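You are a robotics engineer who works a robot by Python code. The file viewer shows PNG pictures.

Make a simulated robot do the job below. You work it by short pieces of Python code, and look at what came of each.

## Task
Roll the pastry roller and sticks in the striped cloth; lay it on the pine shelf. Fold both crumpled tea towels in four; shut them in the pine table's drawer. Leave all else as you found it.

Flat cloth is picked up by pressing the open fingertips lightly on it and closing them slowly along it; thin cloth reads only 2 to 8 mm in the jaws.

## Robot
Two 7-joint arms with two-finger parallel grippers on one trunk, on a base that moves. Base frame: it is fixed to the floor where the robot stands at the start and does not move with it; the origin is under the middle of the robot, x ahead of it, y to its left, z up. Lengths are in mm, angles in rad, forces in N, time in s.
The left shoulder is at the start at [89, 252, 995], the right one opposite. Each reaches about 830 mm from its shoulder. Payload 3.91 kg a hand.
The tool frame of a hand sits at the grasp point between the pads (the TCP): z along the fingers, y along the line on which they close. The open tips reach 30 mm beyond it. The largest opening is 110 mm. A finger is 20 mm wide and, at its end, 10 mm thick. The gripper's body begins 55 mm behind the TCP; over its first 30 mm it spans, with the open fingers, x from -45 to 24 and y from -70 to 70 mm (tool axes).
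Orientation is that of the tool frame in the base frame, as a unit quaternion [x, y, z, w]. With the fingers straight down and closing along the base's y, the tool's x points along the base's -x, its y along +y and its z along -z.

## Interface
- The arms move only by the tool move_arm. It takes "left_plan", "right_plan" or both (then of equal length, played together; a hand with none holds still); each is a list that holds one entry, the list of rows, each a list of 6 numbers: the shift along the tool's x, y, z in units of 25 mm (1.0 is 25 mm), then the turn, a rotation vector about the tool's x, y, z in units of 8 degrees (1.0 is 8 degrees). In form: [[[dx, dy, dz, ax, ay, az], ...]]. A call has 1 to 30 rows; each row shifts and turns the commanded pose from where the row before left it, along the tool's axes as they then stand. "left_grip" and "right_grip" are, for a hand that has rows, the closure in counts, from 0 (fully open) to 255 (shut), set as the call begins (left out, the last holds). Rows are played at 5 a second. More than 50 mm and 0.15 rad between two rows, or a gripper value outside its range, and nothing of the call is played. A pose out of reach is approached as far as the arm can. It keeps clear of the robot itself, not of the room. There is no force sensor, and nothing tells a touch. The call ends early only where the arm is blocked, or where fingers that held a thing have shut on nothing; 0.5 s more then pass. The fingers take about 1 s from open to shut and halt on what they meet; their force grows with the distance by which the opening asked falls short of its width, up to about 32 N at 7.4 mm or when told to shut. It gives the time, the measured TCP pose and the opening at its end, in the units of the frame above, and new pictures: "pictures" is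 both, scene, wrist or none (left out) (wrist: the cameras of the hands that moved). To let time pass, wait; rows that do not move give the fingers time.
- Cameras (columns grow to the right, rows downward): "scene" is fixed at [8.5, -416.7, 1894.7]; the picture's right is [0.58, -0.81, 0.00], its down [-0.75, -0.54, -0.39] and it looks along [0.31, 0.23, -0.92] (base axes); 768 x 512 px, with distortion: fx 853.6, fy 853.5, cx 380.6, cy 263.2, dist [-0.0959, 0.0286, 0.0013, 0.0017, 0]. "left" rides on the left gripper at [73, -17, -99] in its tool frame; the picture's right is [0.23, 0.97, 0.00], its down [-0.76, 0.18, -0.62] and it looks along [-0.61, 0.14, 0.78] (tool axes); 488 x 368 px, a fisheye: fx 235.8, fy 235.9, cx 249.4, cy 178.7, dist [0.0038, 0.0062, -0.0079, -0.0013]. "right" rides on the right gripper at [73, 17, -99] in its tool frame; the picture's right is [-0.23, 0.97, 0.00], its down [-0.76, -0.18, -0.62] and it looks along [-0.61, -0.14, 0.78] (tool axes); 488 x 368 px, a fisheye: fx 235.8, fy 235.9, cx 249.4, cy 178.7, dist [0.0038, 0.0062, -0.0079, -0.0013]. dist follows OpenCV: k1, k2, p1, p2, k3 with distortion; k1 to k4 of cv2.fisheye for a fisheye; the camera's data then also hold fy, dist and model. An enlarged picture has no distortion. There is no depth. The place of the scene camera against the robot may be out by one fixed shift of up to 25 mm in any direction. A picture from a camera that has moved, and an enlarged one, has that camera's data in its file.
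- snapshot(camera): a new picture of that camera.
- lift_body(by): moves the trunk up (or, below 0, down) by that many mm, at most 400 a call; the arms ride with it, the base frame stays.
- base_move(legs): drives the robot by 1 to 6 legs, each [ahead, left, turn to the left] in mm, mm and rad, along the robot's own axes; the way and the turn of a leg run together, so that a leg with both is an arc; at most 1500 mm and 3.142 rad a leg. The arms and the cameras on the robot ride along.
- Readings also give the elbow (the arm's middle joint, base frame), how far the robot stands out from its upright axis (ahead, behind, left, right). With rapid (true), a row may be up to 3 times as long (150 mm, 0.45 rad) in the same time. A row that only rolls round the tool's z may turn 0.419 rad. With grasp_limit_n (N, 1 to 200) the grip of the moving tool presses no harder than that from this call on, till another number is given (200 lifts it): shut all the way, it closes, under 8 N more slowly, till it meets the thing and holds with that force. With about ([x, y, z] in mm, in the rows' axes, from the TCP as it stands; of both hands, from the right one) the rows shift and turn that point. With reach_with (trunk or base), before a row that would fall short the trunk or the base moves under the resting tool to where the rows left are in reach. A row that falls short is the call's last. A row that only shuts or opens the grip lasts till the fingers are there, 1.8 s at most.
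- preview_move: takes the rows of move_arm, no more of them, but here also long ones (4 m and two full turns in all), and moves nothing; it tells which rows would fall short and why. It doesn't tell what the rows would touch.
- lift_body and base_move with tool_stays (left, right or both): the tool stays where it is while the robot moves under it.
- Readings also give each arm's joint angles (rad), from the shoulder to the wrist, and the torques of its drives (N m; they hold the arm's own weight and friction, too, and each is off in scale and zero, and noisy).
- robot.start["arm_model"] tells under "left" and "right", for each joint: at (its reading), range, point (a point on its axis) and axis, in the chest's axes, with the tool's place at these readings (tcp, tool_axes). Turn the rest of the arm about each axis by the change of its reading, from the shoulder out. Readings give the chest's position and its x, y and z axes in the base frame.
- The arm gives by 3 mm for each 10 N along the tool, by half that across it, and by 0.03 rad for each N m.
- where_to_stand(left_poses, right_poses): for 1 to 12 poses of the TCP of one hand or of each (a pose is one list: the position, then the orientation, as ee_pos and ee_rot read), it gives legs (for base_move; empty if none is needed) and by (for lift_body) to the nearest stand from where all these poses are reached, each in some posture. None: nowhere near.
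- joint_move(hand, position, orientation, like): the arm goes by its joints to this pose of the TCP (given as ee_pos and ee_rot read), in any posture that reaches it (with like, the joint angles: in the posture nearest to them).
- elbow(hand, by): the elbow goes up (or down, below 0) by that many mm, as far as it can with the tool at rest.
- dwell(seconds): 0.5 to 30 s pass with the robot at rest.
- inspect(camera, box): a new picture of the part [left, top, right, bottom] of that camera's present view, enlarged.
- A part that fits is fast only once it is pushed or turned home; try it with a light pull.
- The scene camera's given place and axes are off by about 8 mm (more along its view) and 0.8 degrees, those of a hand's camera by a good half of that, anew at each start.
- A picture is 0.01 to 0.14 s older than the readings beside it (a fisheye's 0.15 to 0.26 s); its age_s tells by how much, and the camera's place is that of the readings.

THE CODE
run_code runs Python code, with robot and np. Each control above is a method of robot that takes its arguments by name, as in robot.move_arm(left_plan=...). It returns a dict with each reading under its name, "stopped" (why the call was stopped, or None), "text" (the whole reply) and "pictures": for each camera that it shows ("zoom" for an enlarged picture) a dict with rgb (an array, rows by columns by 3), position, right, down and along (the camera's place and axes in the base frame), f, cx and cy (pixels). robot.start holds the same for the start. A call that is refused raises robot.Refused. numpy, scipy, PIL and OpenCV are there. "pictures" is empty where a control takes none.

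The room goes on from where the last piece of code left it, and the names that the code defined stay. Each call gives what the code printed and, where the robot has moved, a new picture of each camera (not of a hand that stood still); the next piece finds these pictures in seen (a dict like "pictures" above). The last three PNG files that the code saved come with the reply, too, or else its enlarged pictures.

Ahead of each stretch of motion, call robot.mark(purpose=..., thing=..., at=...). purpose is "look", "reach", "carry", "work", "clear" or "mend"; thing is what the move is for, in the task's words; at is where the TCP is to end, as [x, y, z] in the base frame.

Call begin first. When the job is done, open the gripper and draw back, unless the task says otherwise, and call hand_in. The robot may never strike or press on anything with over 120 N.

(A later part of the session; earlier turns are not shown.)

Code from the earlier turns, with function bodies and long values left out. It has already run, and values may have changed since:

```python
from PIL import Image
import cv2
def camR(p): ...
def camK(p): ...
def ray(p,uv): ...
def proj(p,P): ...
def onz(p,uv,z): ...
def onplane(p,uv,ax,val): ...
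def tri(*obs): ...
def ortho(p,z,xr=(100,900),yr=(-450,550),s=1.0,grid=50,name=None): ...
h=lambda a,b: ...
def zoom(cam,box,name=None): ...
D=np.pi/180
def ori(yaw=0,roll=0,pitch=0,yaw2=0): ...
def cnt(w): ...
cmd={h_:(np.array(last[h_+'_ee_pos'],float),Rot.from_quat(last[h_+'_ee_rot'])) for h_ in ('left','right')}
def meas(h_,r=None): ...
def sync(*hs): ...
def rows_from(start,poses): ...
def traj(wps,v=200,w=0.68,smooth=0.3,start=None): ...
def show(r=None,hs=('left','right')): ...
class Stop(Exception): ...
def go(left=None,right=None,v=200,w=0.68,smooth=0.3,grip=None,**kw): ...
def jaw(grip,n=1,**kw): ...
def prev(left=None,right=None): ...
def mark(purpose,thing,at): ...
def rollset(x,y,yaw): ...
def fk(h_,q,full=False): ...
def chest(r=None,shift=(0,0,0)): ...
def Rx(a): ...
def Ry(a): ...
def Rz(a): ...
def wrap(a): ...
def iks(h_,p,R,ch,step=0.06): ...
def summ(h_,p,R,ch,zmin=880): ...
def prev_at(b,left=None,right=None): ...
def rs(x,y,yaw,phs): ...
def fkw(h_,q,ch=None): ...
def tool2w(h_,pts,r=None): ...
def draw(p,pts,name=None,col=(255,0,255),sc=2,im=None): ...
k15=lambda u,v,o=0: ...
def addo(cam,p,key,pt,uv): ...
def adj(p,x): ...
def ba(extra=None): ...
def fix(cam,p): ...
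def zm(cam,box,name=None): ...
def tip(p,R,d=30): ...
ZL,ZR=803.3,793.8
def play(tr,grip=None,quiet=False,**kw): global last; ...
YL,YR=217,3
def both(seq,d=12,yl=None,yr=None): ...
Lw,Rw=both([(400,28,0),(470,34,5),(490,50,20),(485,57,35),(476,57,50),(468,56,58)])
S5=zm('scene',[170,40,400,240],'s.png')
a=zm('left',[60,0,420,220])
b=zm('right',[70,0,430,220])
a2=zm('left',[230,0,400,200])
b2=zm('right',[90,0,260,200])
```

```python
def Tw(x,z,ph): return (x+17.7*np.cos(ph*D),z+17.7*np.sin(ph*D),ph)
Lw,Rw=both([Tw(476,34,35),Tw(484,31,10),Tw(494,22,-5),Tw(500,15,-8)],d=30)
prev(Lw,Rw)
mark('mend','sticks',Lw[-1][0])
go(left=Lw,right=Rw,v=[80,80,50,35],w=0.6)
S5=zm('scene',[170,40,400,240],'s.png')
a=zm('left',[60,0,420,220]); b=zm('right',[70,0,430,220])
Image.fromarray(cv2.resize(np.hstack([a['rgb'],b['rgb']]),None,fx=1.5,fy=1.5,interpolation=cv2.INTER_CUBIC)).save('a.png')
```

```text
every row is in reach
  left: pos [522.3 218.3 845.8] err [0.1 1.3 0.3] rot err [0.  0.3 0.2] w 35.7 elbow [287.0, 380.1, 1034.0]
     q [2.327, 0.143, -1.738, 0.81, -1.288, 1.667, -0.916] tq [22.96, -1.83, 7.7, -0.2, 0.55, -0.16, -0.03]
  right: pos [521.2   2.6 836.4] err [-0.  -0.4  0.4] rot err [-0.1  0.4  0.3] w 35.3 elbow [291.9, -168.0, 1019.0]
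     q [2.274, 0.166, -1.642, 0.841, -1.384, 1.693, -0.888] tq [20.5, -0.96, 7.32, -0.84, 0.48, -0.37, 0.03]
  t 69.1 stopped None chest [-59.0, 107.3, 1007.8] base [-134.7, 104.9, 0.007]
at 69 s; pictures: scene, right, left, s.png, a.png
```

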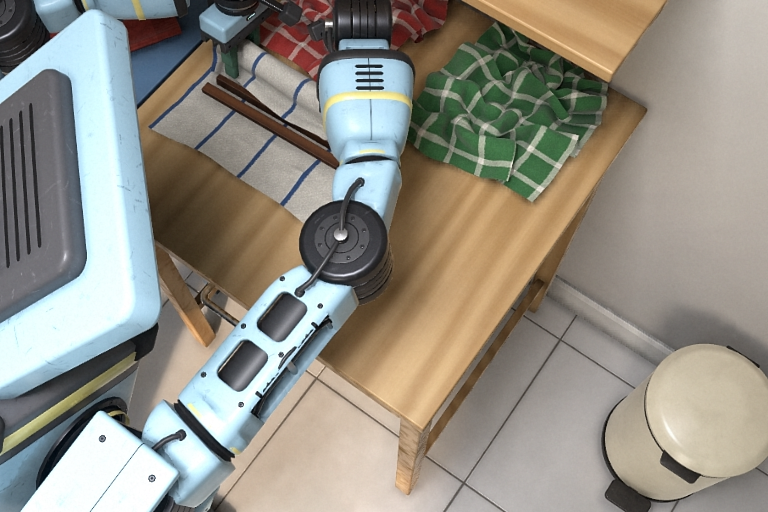

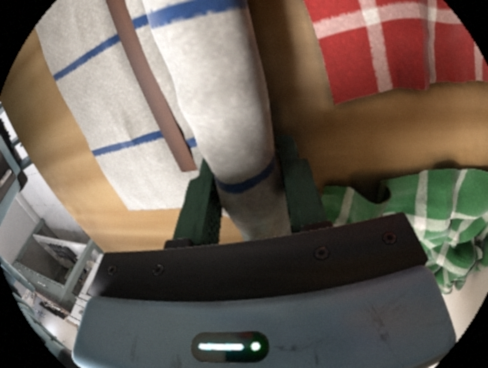

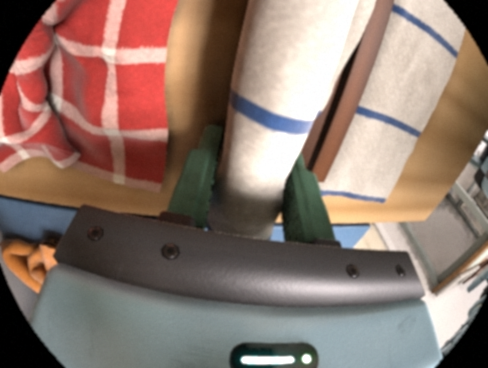

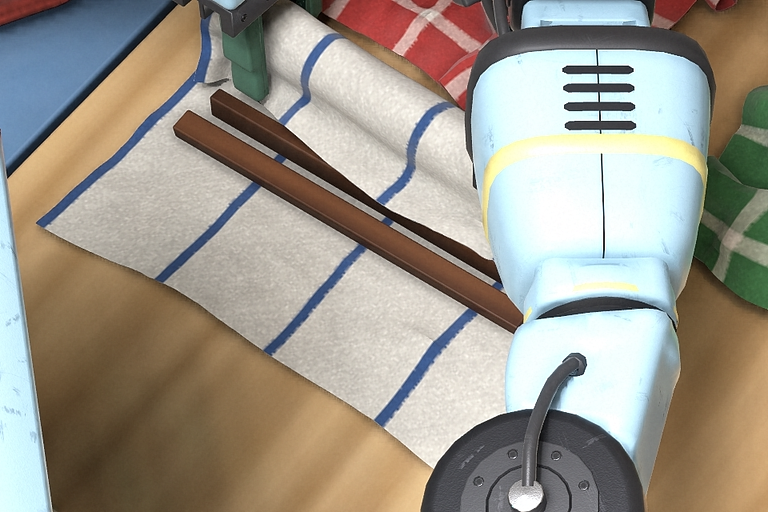

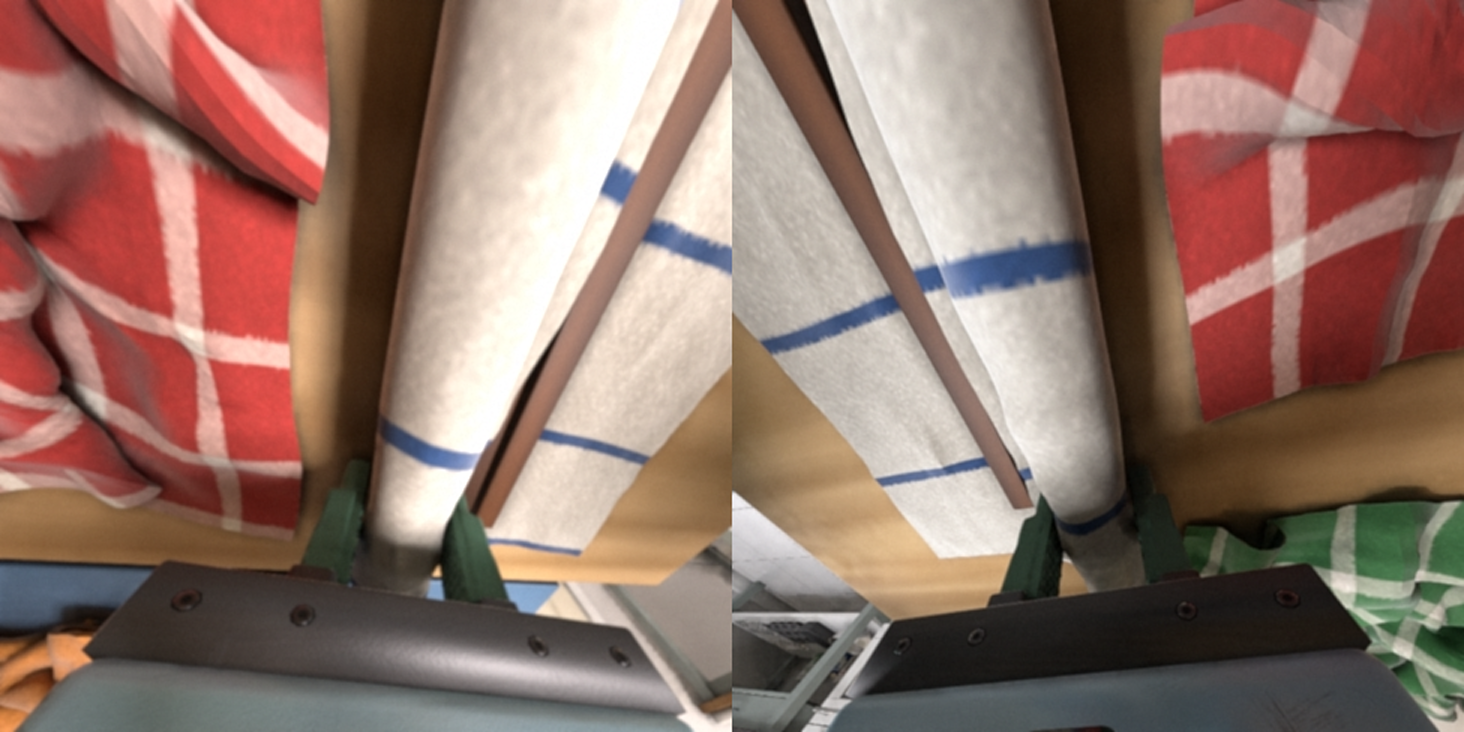

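```python
print('near corners',onz(S5,[(38,223),(157,279),(267,352),(378,424),(433,468)],798).round(0))
print(onz(a,[k15(582,553)],ZL).round(0),onz(b,[k15(940,557,732)],ZR).round(0))
mark('clear','pastry roller',(505,217,895))
jaw({'left':0,'right':0},n=2,grasp_limit_n=1,quiet=False)
jaw({'left':45,'right':45},n=1,grasp_limit_n=20,quiet=True)
Lw,Rw=both([(510,60,-6)],d=30)
go(left=Lw,right=Rw,v=110,smooth=0.1,quiet=True)
mark('reach','striped cloth',(378,241,832))
go(left=[tip((470,228,ZL+65),ori(70)),tip((378,241,ZL+35),ori(0))],right=[tip((470,-8,ZR+65),ori(-70)),tip((380,-22,ZR+35),ori(0))],grip={'left':34,'right':34})
S5=zm('scene',[130,20,400,240],'s.png')
L5=zm('left',[90,20,420,240]); R5=zm('right',[70,20,400,240])
a=ortho(L5,ZL,xr=(320,560),yr=(100,320),s=3,grid=20); b=ortho(R5,ZR,xr=(320,560),yr=(-110,110),s=3,grid=20)
Image.fromarray(np.hstack([a,b])).save('a.png')
```

```text
near corners [[359. 271. 798.]
 [371. 188. 798.]
 [371. 105. 798.]
 [371.  24. 798.]
 [367. -19. 798.]]
[[359. 264. 803.]] [[368. -56. 794.]]
  left: pos [522.6 216.8 846.1] err [ 0.4 -0.2  0.6] rot err [0.  0.3 0.1] w 36.3 elbow [287.0, 377.9, 1033.8]
     q [2.325, 0.138, -1.737, 0.801, -1.288, 1.667, -0.923] tq [23.17, 1.08, 6.52, -0.65, 0.01, 0.01, 0.13]
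  right: pos [521.1   2.6 836.2] err [-0.1 -0.4  0.2] rot err [ 0.2  0.3 -0. ] w 36.3 elbow [291.9, -168.9, 1019.0]
     q [2.274, 0.169, -1.641, 0.846, -1.382, 1.688, -0.881] tq [19.42, 0.31, 6.68, -1.75, 0.08, 0.07, 0.0]
  t 70.3 stopped None chest [-59.1, 106.7, 1007.8] base [-134.7, 104.9, 0.007]
  left: pos [378.2 241.1 868.9] err [0.2 0.1 0.6] rot err [-0.1  0.3  0.1] w 34.4 elbow [243.1, 518.2, 1053.2]
     q [2.4, 0.579, -1.639, 1.803, -1.391, 1.573, -1.93] tq [17.41, 0.26, 9.06, -0.74, 0.0, 0.04, 0.06]
  right: pos [380.1 -21.5 858.7] err [ 0.1  0.5 -0.1] rot err [-0.3  0.  -0.1] w 34.2 elbow [252.0, -301.0, 1032.9]
     q [2.325, 0.585, -1.576, 1.813, -1.452, 1.613, -1.901] tq [16.38, -0.08, 9.37, -2.1, 0.03, 0.11, 0.02]
  t 75.2 stopped None chest [-59.1, 107.0, 1007.7] base [-134.7, 104.9, 0.007]
at 75 s; pictures: scene, right, left, s.png, a.png
```

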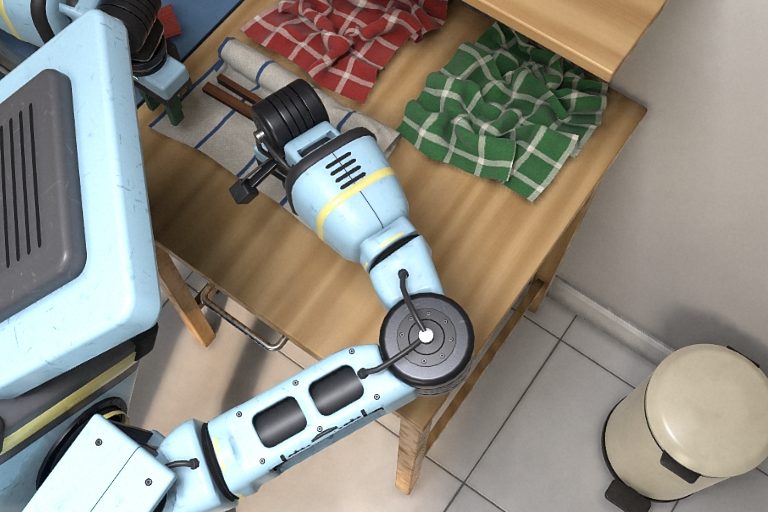

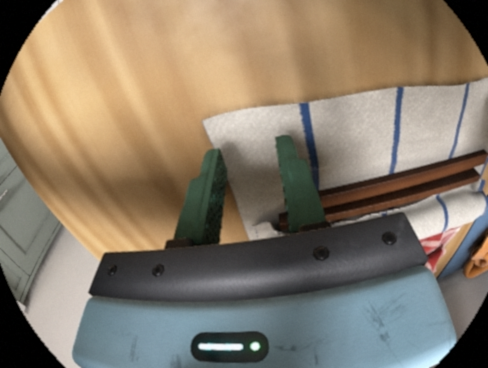

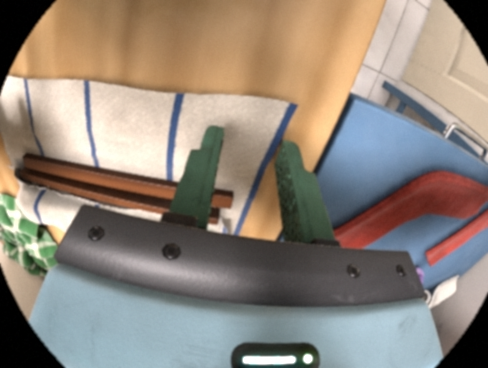

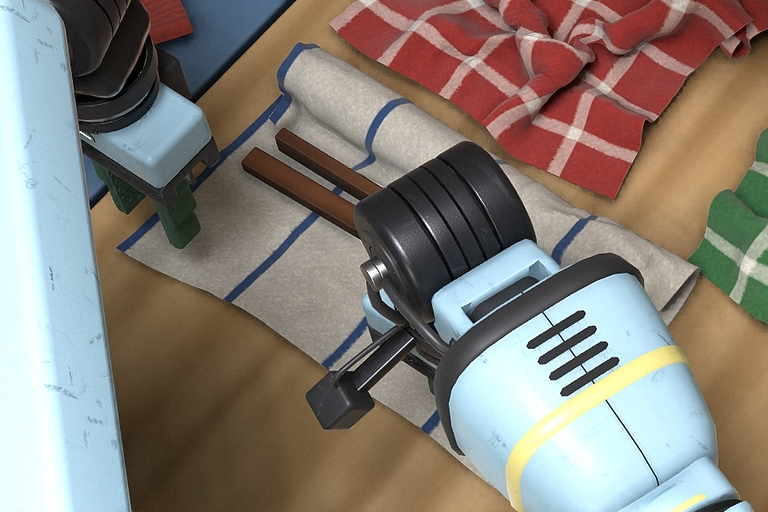

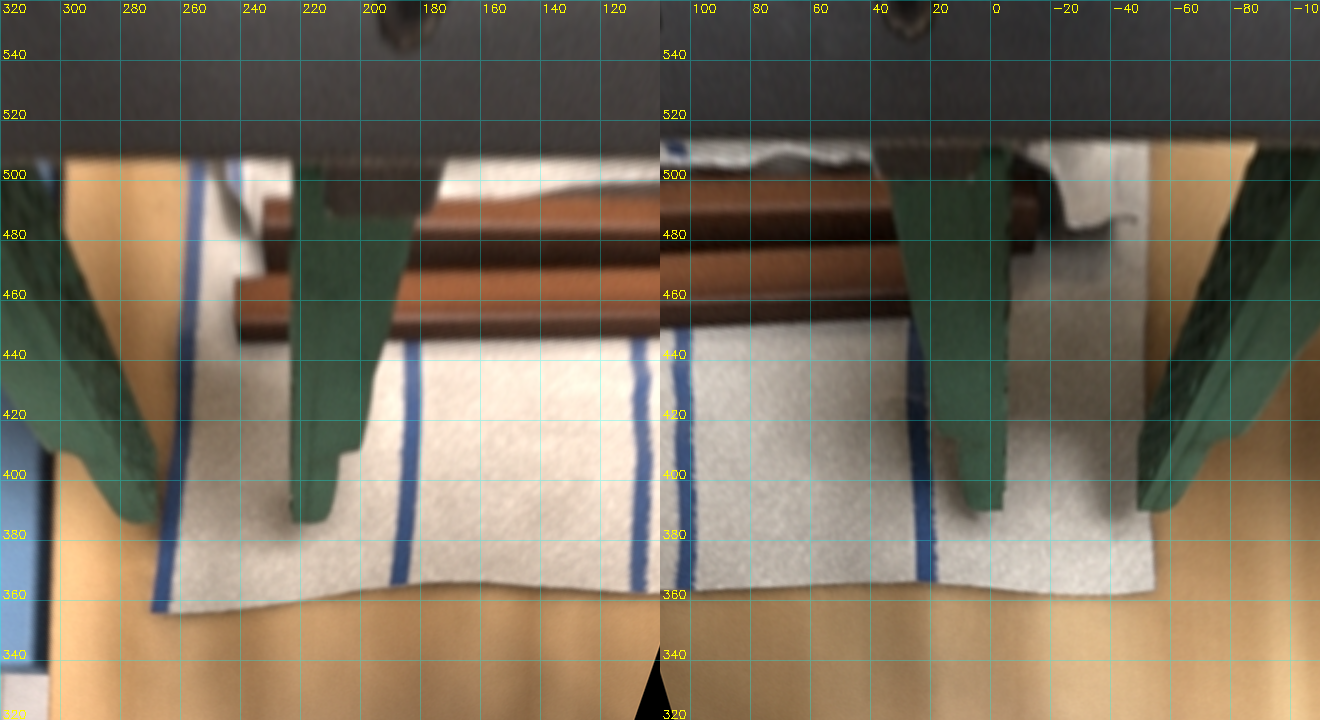

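```python
def press(targets,want=2.2,vz=25,fast=100,above=9):
    """targets {hand:(x,y,z_contact_guess,R)}: come down, then correct till each presses by about want mm"""
    go(**{h_:[((x,y,z+above),R),((x,y,z-want),R)] for h_,(x,y,z,R) in targets.items()},v=[fast,vz],quiet=True)
    for it in range(3):
        e={h_:meas(h_)[0][2]-cmd[h_][0][2] for h_ in targets}; print('  press',{k:round(v,1) for k,v in e.items()},{h_:meas(h_)[0][2] for h_ in targets})
        fixs={h_:[(cmd[h_][0]+[0,0,(e[h_]-want) if e[h_]>0.9 else -2.5],None)] for h_ in targets if e[h_]<1.1 or e[h_]>4.2}
        if not fixs: break
        go(**fixs,v=25,smooth=0.1,quiet=True)
    return {h_:meas(h_)[0][2] for h_ in targets}
zc=press({'left':(368,244,833,ori()),'right':(374,-29,823.8,ori())})
go(left=[(cmd['left'][0]+[0,-13,0],None)],right=[(cmd['right'][0]+[0,13,0],None)],v=16,smooth=0.1,grip={'left':0,'right':0},grasp_limit_n=10)
```

```text
press {'left': np.float64(2.3), 'right': np.float64(4.5)} {'left': np.float64(833.1), 'right': np.float64(826.1)}
  press {'left': np.float64(2.2), 'right': np.float64(2.2)} {'left': np.float64(833.0), 'right': np.float64(826.1)}
  left: pos [368.2 230.5 833. ] err [ 0.2 -0.5  2.2] rot err [0.1 0.  0.2] w 6.3 elbow [249.1, 514.0, 1034.9]
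     q [2.339, 0.565, -1.665, 1.85, -1.463, 1.522, -1.869] tq [16.51, 0.47, 7.75, -0.5, -0.16, -0.05, 0.03]
  right: pos [373.6 -15.9 825.9] err [-0.4  0.1  2. ] rot err [0.  0.1 0. ] w 4.6 elbow [255.0, -300.0, 1015.0]
     q [2.265, 0.581, -1.595, 1.845, -1.511, 1.567, -1.873] tq [14.37, 0.09, 7.97, -0.92, 0.03, -0.08, 0.01]
  t 78.9 stopped None chest [-59.1, 106.7, 1008.0] base [-134.7, 104.9, 0.007]
at 79 s; pictures: scene, right, left
```

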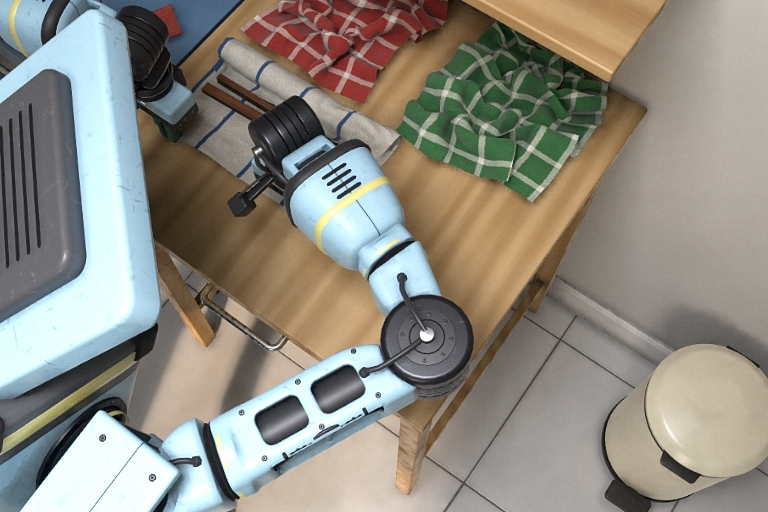

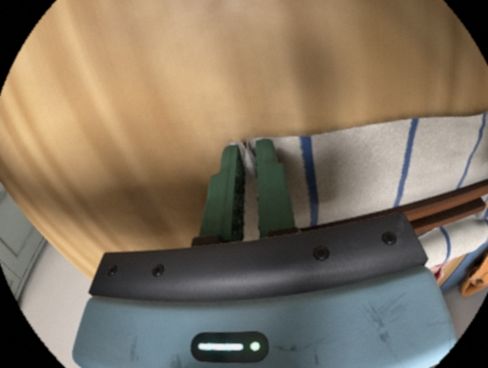

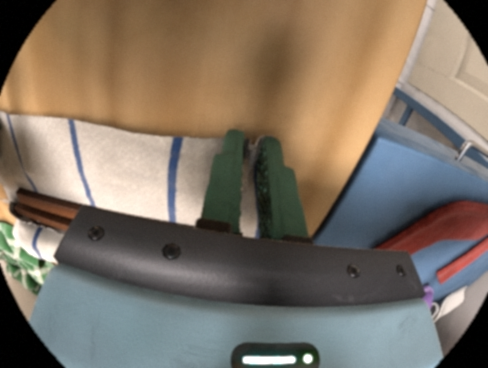

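```python
ZL,ZR=803.0,795.5
def pair(seq,xl=368,xr=374,yl=230.5,yr=-16):
    return [tip((xl+dx,yl,ZL+z),ori(pitch=pt)) for dx,z,pt in seq],[tip((xr+dx,yr,ZR+z),ori(pitch=pt)) for dx,z,pt in seq]
Lw,Rw=pair([(-3,7,0),(-112,8,0),(-108,30,0),(-82,60,0),(-48,82,0),(-8,118,3),(30,156,6)])
prev(Lw,Rw)
mark('work','striped cloth',Lw[-1][0])
go(left=Lw,right=Rw,v=[30,80,70,70,70,70,70],grasp_limit_n=15)
S5=zm('scene',[130,40,400,260],'s.png')
a=zm('left',[40,20,440,260]); b=zm('right',[50,20,450,260])
Image.fromarray(cv2.resize(np.hstack([a['rgb'],b['rgb']]),None,fx=1.5,fy=1.5,interpolation=cv2.INTER_CUBIC)).save('a.png')
```

```text
every row is in reach
  left: pos [396.2 230.8 989.8] err [1.3 0.3 1. ] rot err [-0.1  0.2 -0. ] w 2.1 elbow [236.9, 497.0, 1110.1]
     q [2.58, 0.508, -1.529, 1.655, -1.309, 1.723, -1.977] tq [18.24, -0.47, 8.99, -1.84, -0.12, 0.07, -0.01]
  right: pos [401.7 -15.1 981. ] err [ 0.8  0.9 -0.3] rot err [-0.1  0.2  0.1] w 2.1 elbow [249.0, -282.0, 1091.0]
     q [2.506, 0.518, -1.459, 1.665, -1.37, 1.768, -1.96] tq [16.62, -0.56, 9.07, -3.06, -0.06, 0.08, -0.06]
  t 84.4 stopped None chest [-58.8, 107.0, 1007.4] base [-134.7, 104.9, 0.007]
at 85 s; pictures: scene, right, left, s.png, a.png
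```

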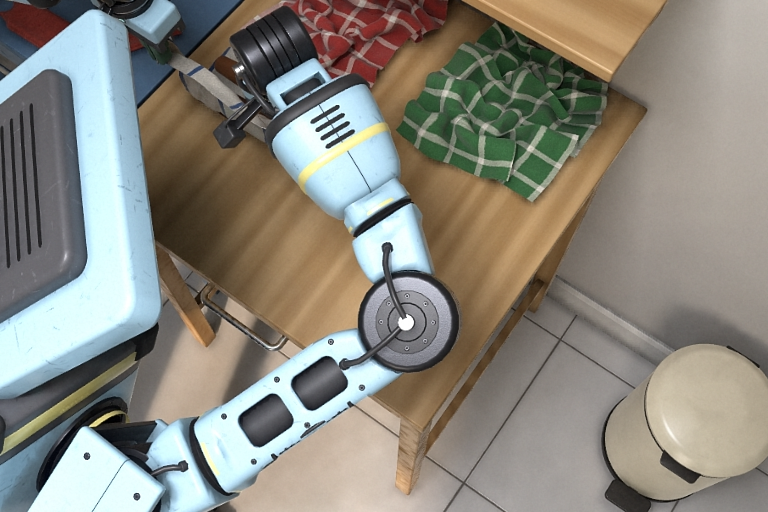

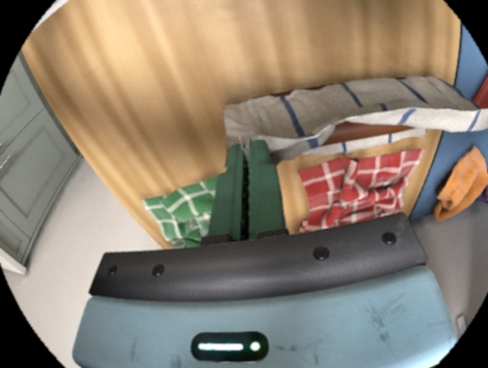

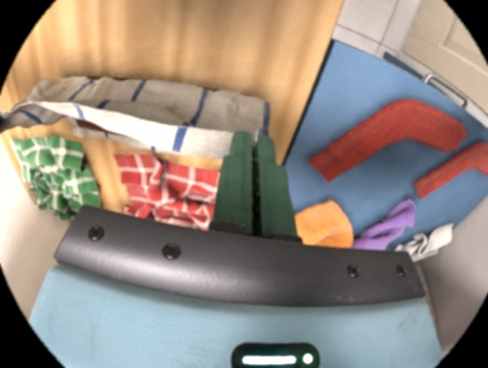

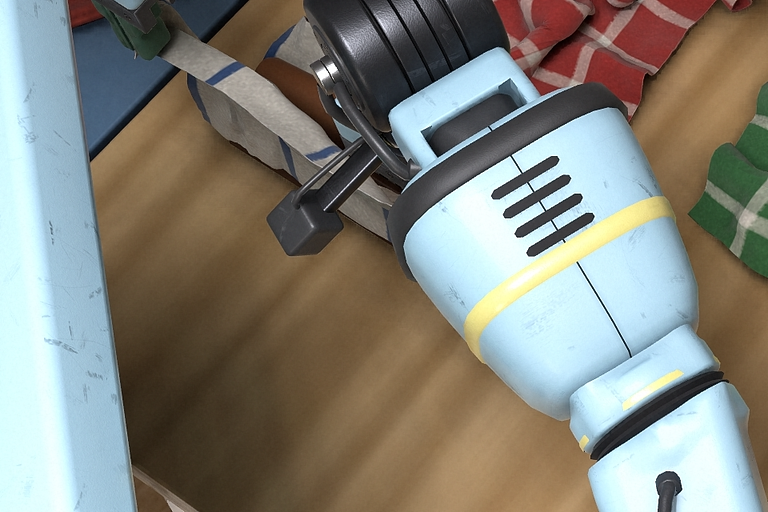

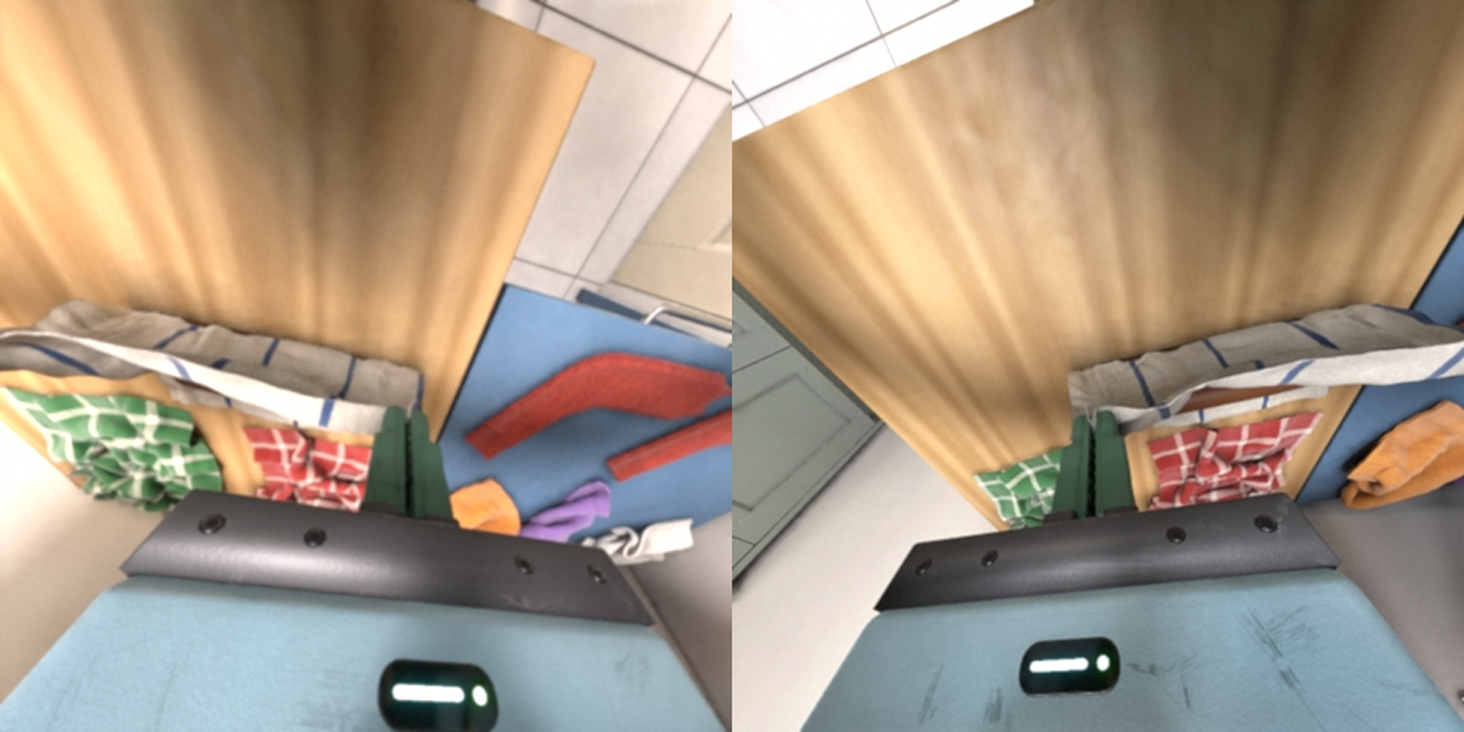

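```python
Sa=zm('scene',[165,30,295,160],'s.png')
a2=zm('left',[40,60,220,190]); b2=zm('right',[270,60,460,190])
Image.fromarray(cv2.resize(np.hstack([a2['rgb'],b2['rgb']]),None,fx=1.6,fy=1.6,interpolation=cv2.INTER_CUBIC)).save('a.png')
Image.fromarray(np.hstack([ortho(Sa,798,xr=(340,620),yr=(100,320),s=2.5,grid=20),ortho(b2,ZR,xr=(340,620),yr=(0,320),s=2.5,grid=20)])).save('b.png')
```

```text
at 85 s; pictures: s.png, a.png, b.png
```

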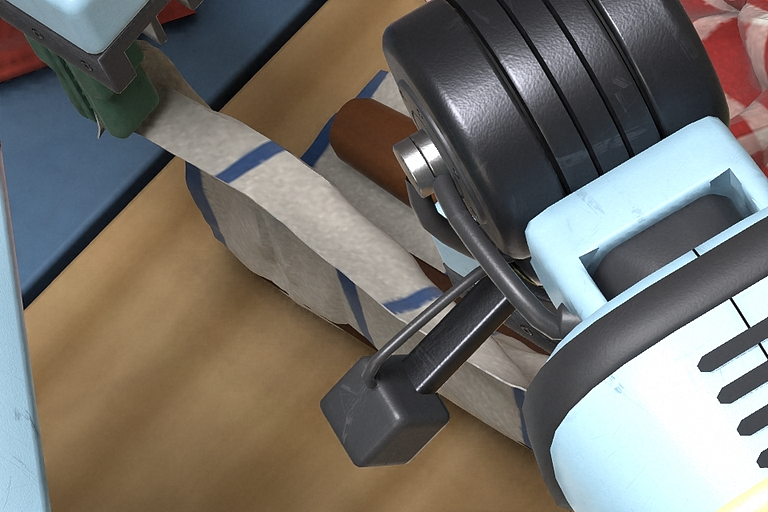

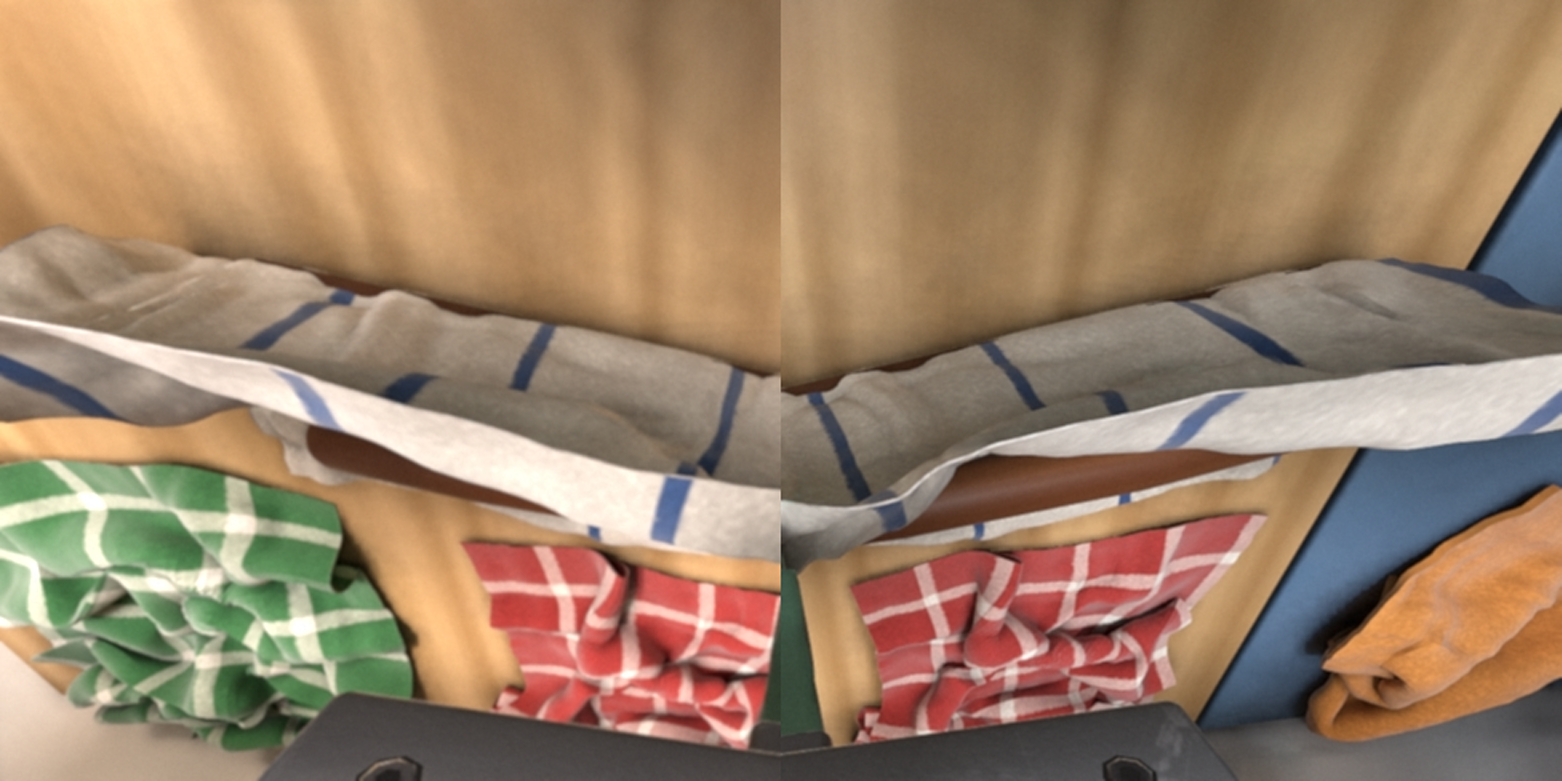

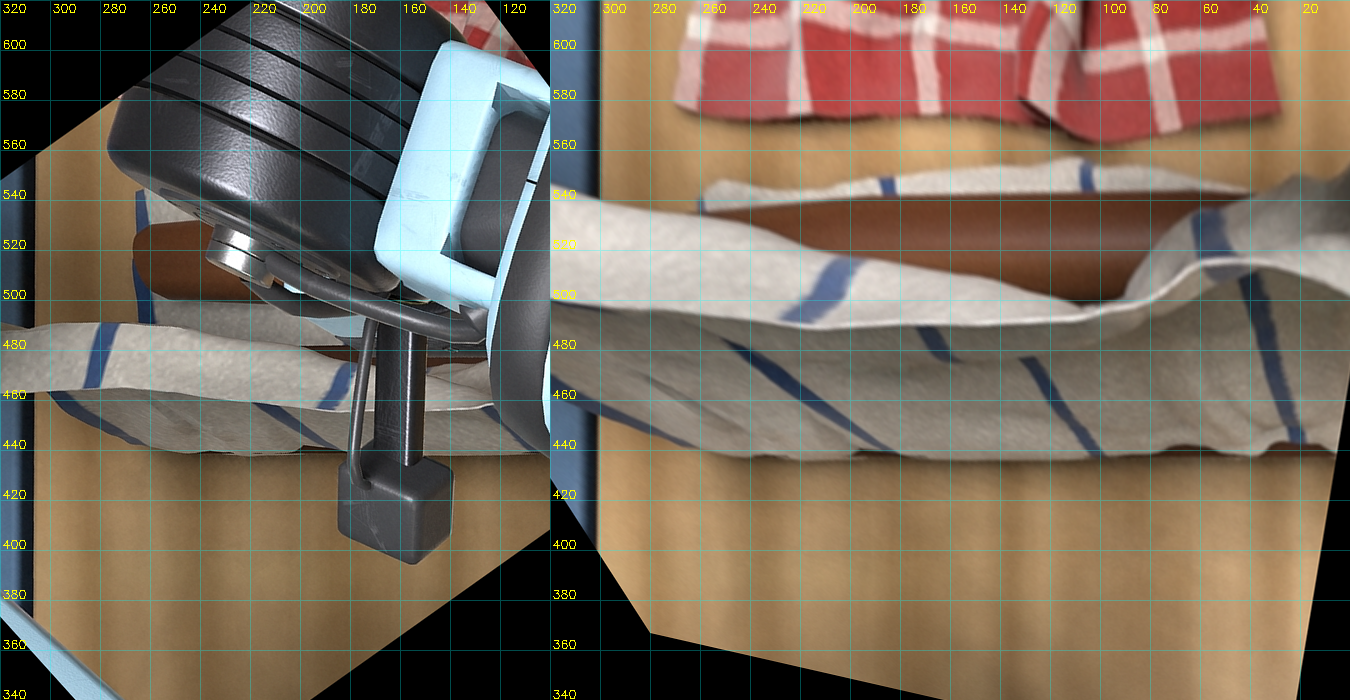

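```python
Lw,Rw=pair([(-20,142,4),(-70,100,0),(-100,50,0),(-112,16,0),(-114,8,0)])
mark('mend','striped cloth',Lw[-1][0])
go(left=Lw,right=Rw,v=[130,130,130,90,40],quiet=True)
jaw({'left':22,'right':22},quiet=True)
mark('clear','striped cloth',(300,300,890))
go(left=[tip((254,231,ZL+35),ori()),tip((330,300,ZL+70),ori())],right=[tip((260,-16,ZR+35),ori()),tip((380,-30,ZR+75),ori(-45))],v=[120,200])
S5=zm('scene',[130,20,400,320],'s.png')
ortho(S5,803,xr=(220,600),yr=(-90,300),s=2.5,grid=20,name='b.png');
```

```text
left: pos [330.3 300.1 904.4] err [0.3 0.1 1.4] rot err [0.2 0.3 0. ] w 22.1 elbow [199.1, 576.9, 1065.8]
     q [2.485, 0.792, -1.604, 2.014, -1.312, 1.642, -1.922] tq [15.47, -1.56, 8.59, -1.0, -0.04, -0.02, 0.11]
  right: pos [380.8 -29.9 900.4] err [ 0.8  0.1 -0.1] rot err [-0.3  0.2 -0.3] w 22.1 elbow [245.8, -305.2, 1059.0]
     q [2.421, 0.597, -1.571, 1.789, -1.361, 1.66, -1.141] tq [16.71, -0.59, 9.19, -2.54, -0.08, 0.15, -0.06]
  t 90.9 stopped None chest [-58.7, 106.8, 1006.7] base [-134.7, 104.9, 0.007]
at 91 s; pictures: scene, right, left, s.png, b.png
```

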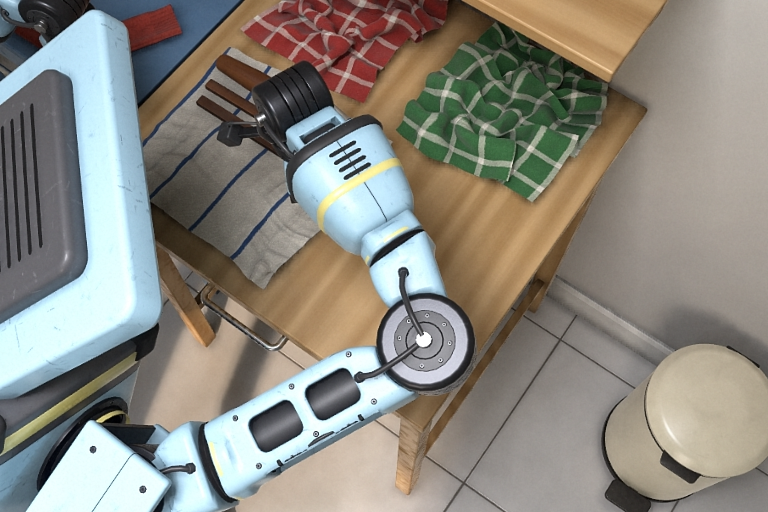

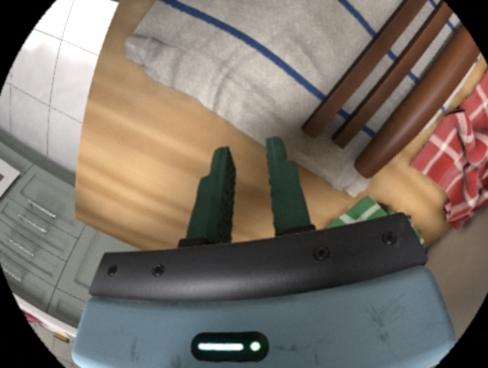

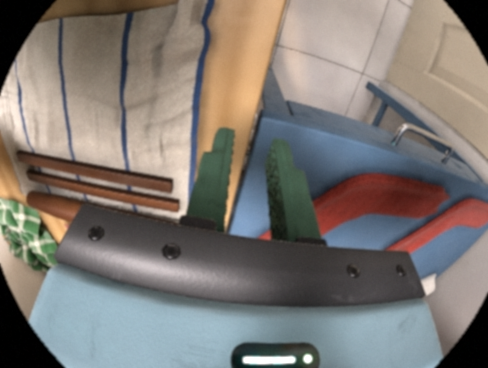

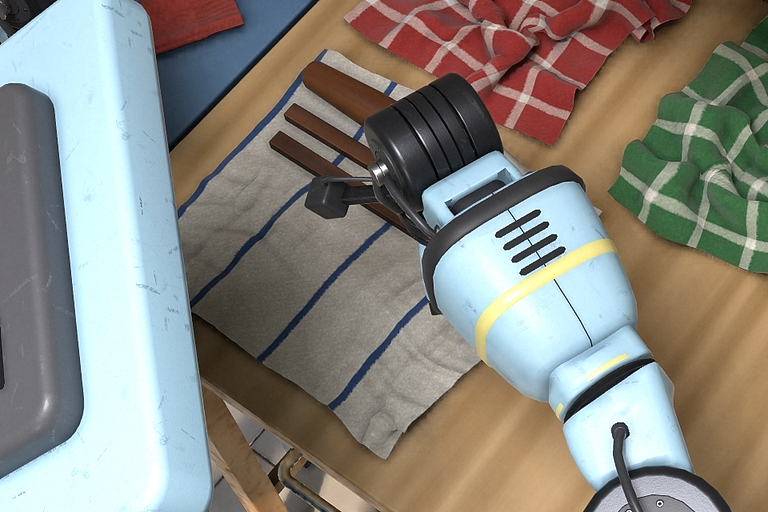

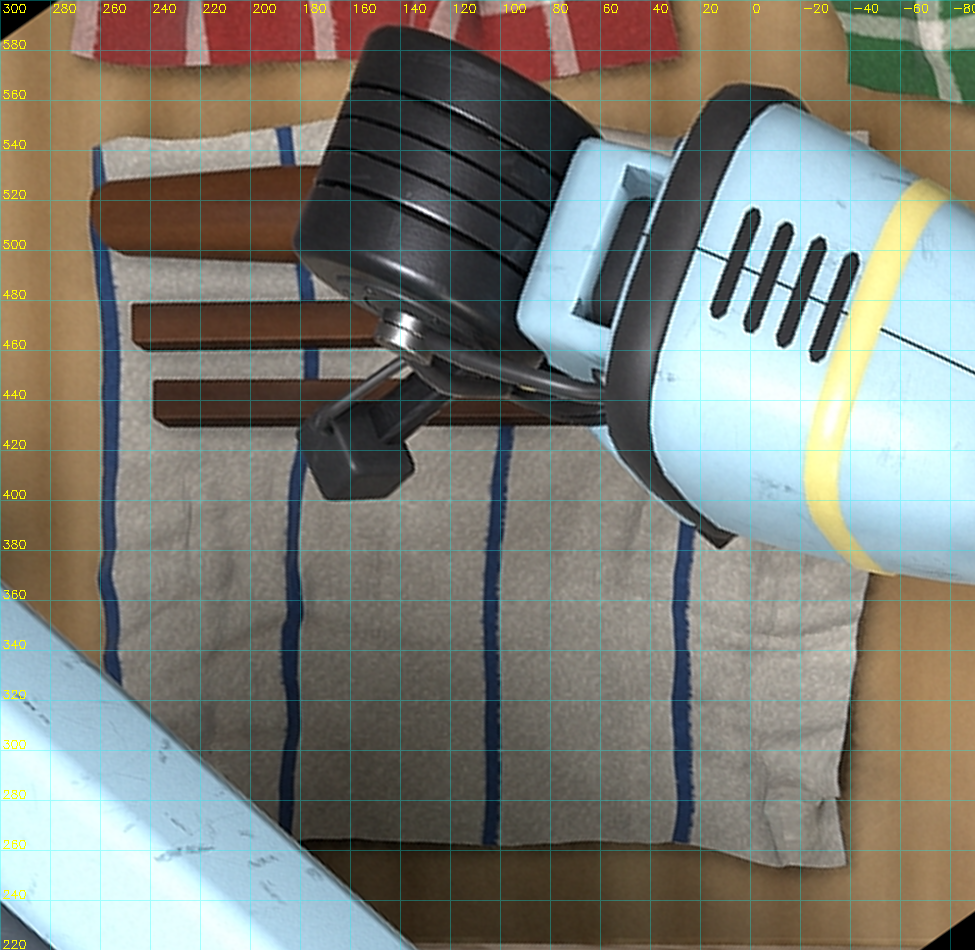

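```python
R6=zm('right',[110,0,488,230]); L6=zm('left',[0,0,280,240])
Image.fromarray(np.hstack([ortho(L6,ZL+5,xr=(230,590),yr=(-70,290),s=2.1,grid=20),ortho(R6,ZR+5,xr=(230,590),yr=(-70,290),s=2.1,grid=20)])).save('b.png')
R7=zm('right',[280,20,488,210],'a.png')
```

```text
at 91 s; pictures: b.png, a.png
```

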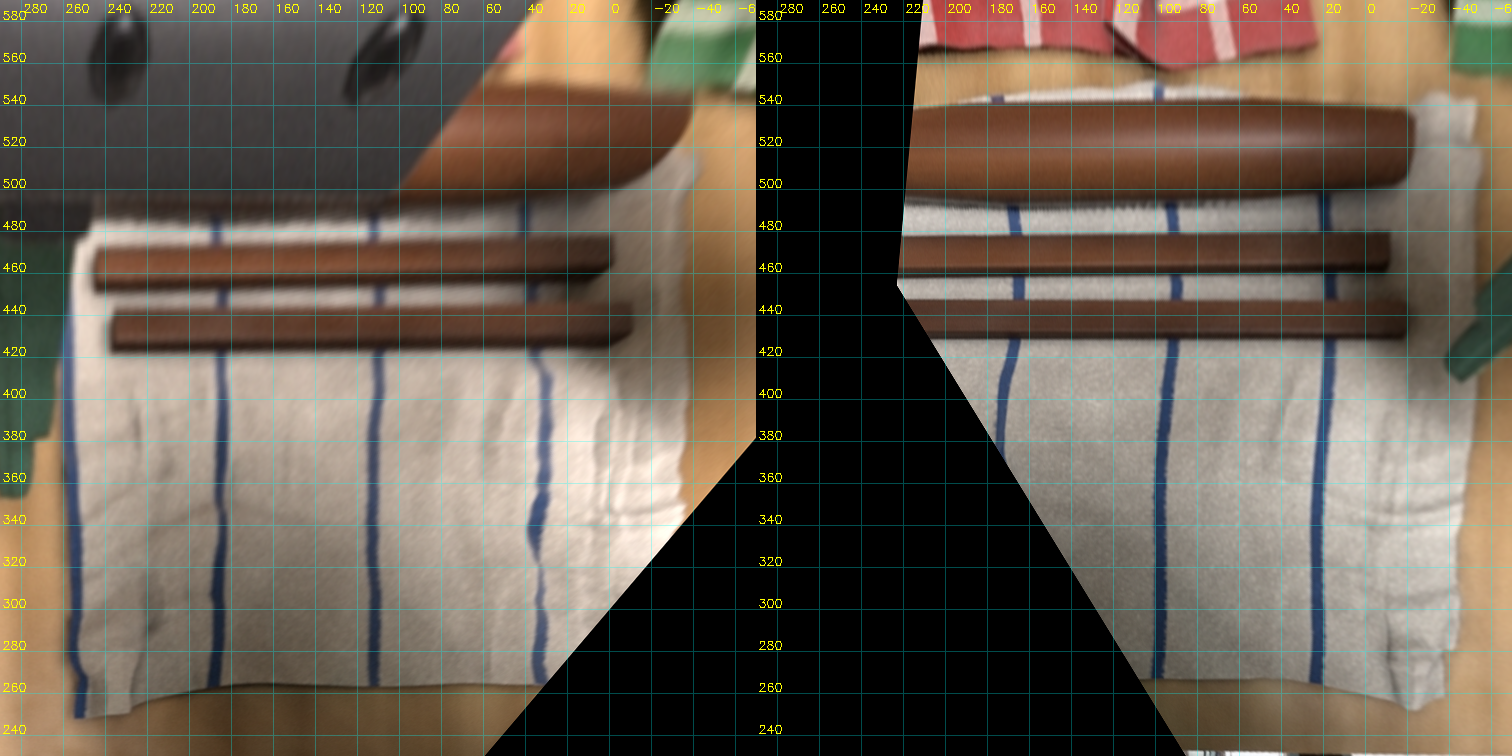

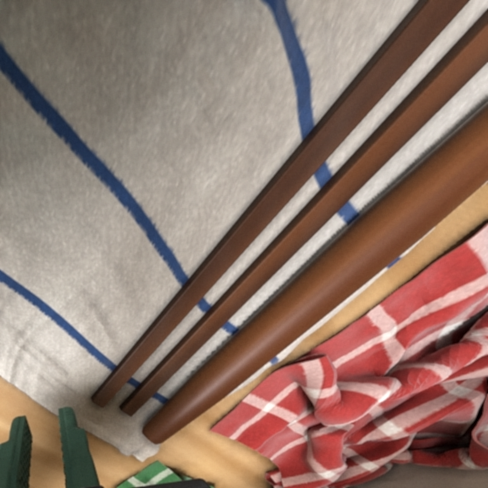

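```python
ZR=794.5
mark('mend','pastry roller',(507,108,836))
go(right=[((470,60,895),ori(-80)),((507,108,872),ori(-90)),((507,108,850),ori(-90))],v=[200,160,80],grip={'right':50})
R6=zm('right',[90,0,420,230])
ortho(R6,ZR+17,xr=(410,570),yr=(-40,260),s=3,grid=20,name='b.png');
```

```text
right: pos [507.5 108.1 848.8] err [ 0.5  0.1 -1.2] rot err [-0.3  0.3  0.2] w 50.2 elbow [289.1, -107.9, 1033.0]
     q [2.313, -0.012, -1.663, 0.862, -1.421, 1.585, -0.696] tq [20.38, 1.7, 6.94, -1.84, -0.09, -0.02, 0.01]
  t 93.3 stopped None chest [-59.2, 107.1, 1008.7] base [-134.7, 104.9, 0.007]
at 93 s; pictures: scene, right, b.png
```

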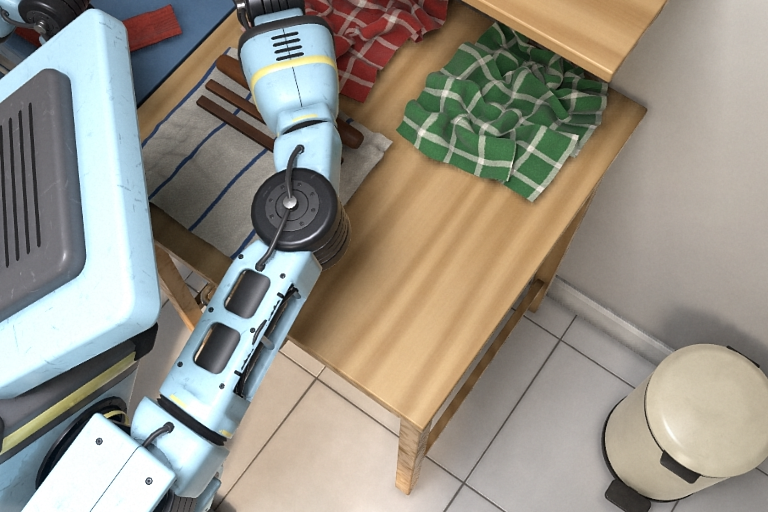

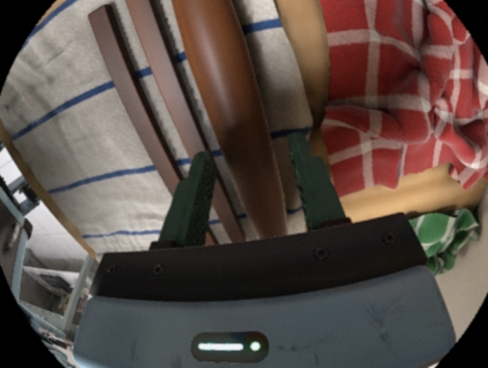

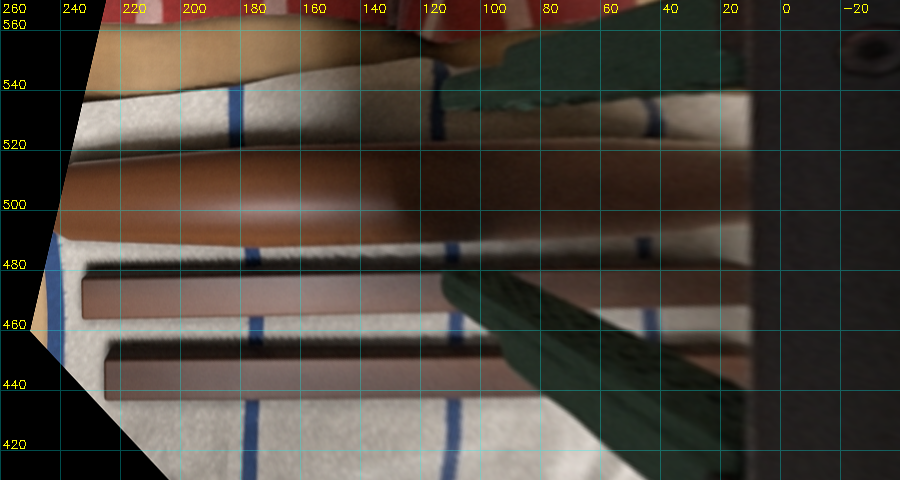

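```python
go(right=[((507,108,837),None)],v=50,smooth=0.1,quiet=True)
jaw({'right':0},grasp_limit_n=20,quiet=True)
mark('mend','pastry roller',(454,106,838))
go(right=[((505,108,858),None),((454.5,106,860),None),((454.5,106,846),None),((454.5,106,838),None)],v=[80,100,50,12])
```

```text
right: pos [455.1 106.1 841. ] err [0.6 0.1 3. ] rot err [-0.2  0.2  0.2] w 34.2 elbow [290.9, -153.8, 1035.1]
     q [2.318, 0.124, -1.656, 1.227, -1.433, 1.55, -0.468] tq [17.04, 1.39, 6.65, -1.7, -0.12, -0.08, 0.02]
  t 97.4 stopped None chest [-59.6, 106.9, 1008.8] base [-134.7, 104.9, 0.007]
at 97 s; pictures: scene, right
```

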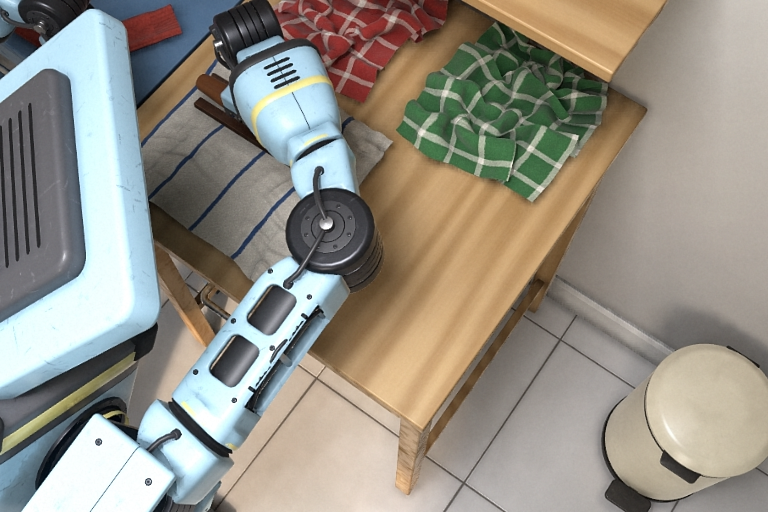

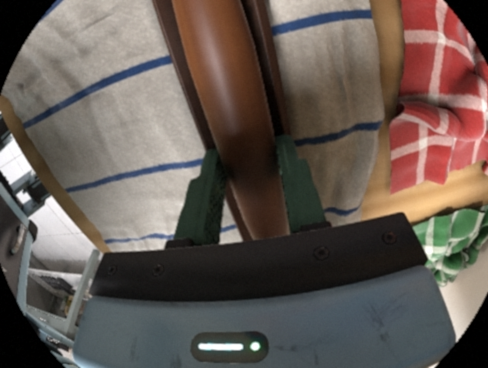

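```python
go(right=[((454.5,106,841),None)],v=30,smooth=0.1,grip={'right':44},quiet=True)
go(right=[((454.5,106,868),None)],v=120,smooth=0.1,quiet=True)
mark('reach','striped cloth',(533,-23,824))
go(left=[((400,315,895),ori(0)),((527,238,866),ori(0))],right=[((465,85,885),ori(-75)),((531,-23,858),ori(0))],grip={'left':34,'right':34},quiet=True)
L5=zm('left',[90,0,420,220]); R5=zm('right',[70,0,400,220]); S5=zm('scene',[150,20,400,240],'s.png')
a=ortho(L5,ZL,xr=(380,600),yr=(100,320),s=3,grid=20); b=ortho(R5,ZR,xr=(380,600),yr=(-110,110),s=3,grid=20)
Image.fromarray(np.hstack([a,b])).save('a.png')
```

```text
at 102 s; pictures: scene, right, left, s.png, a.png
```

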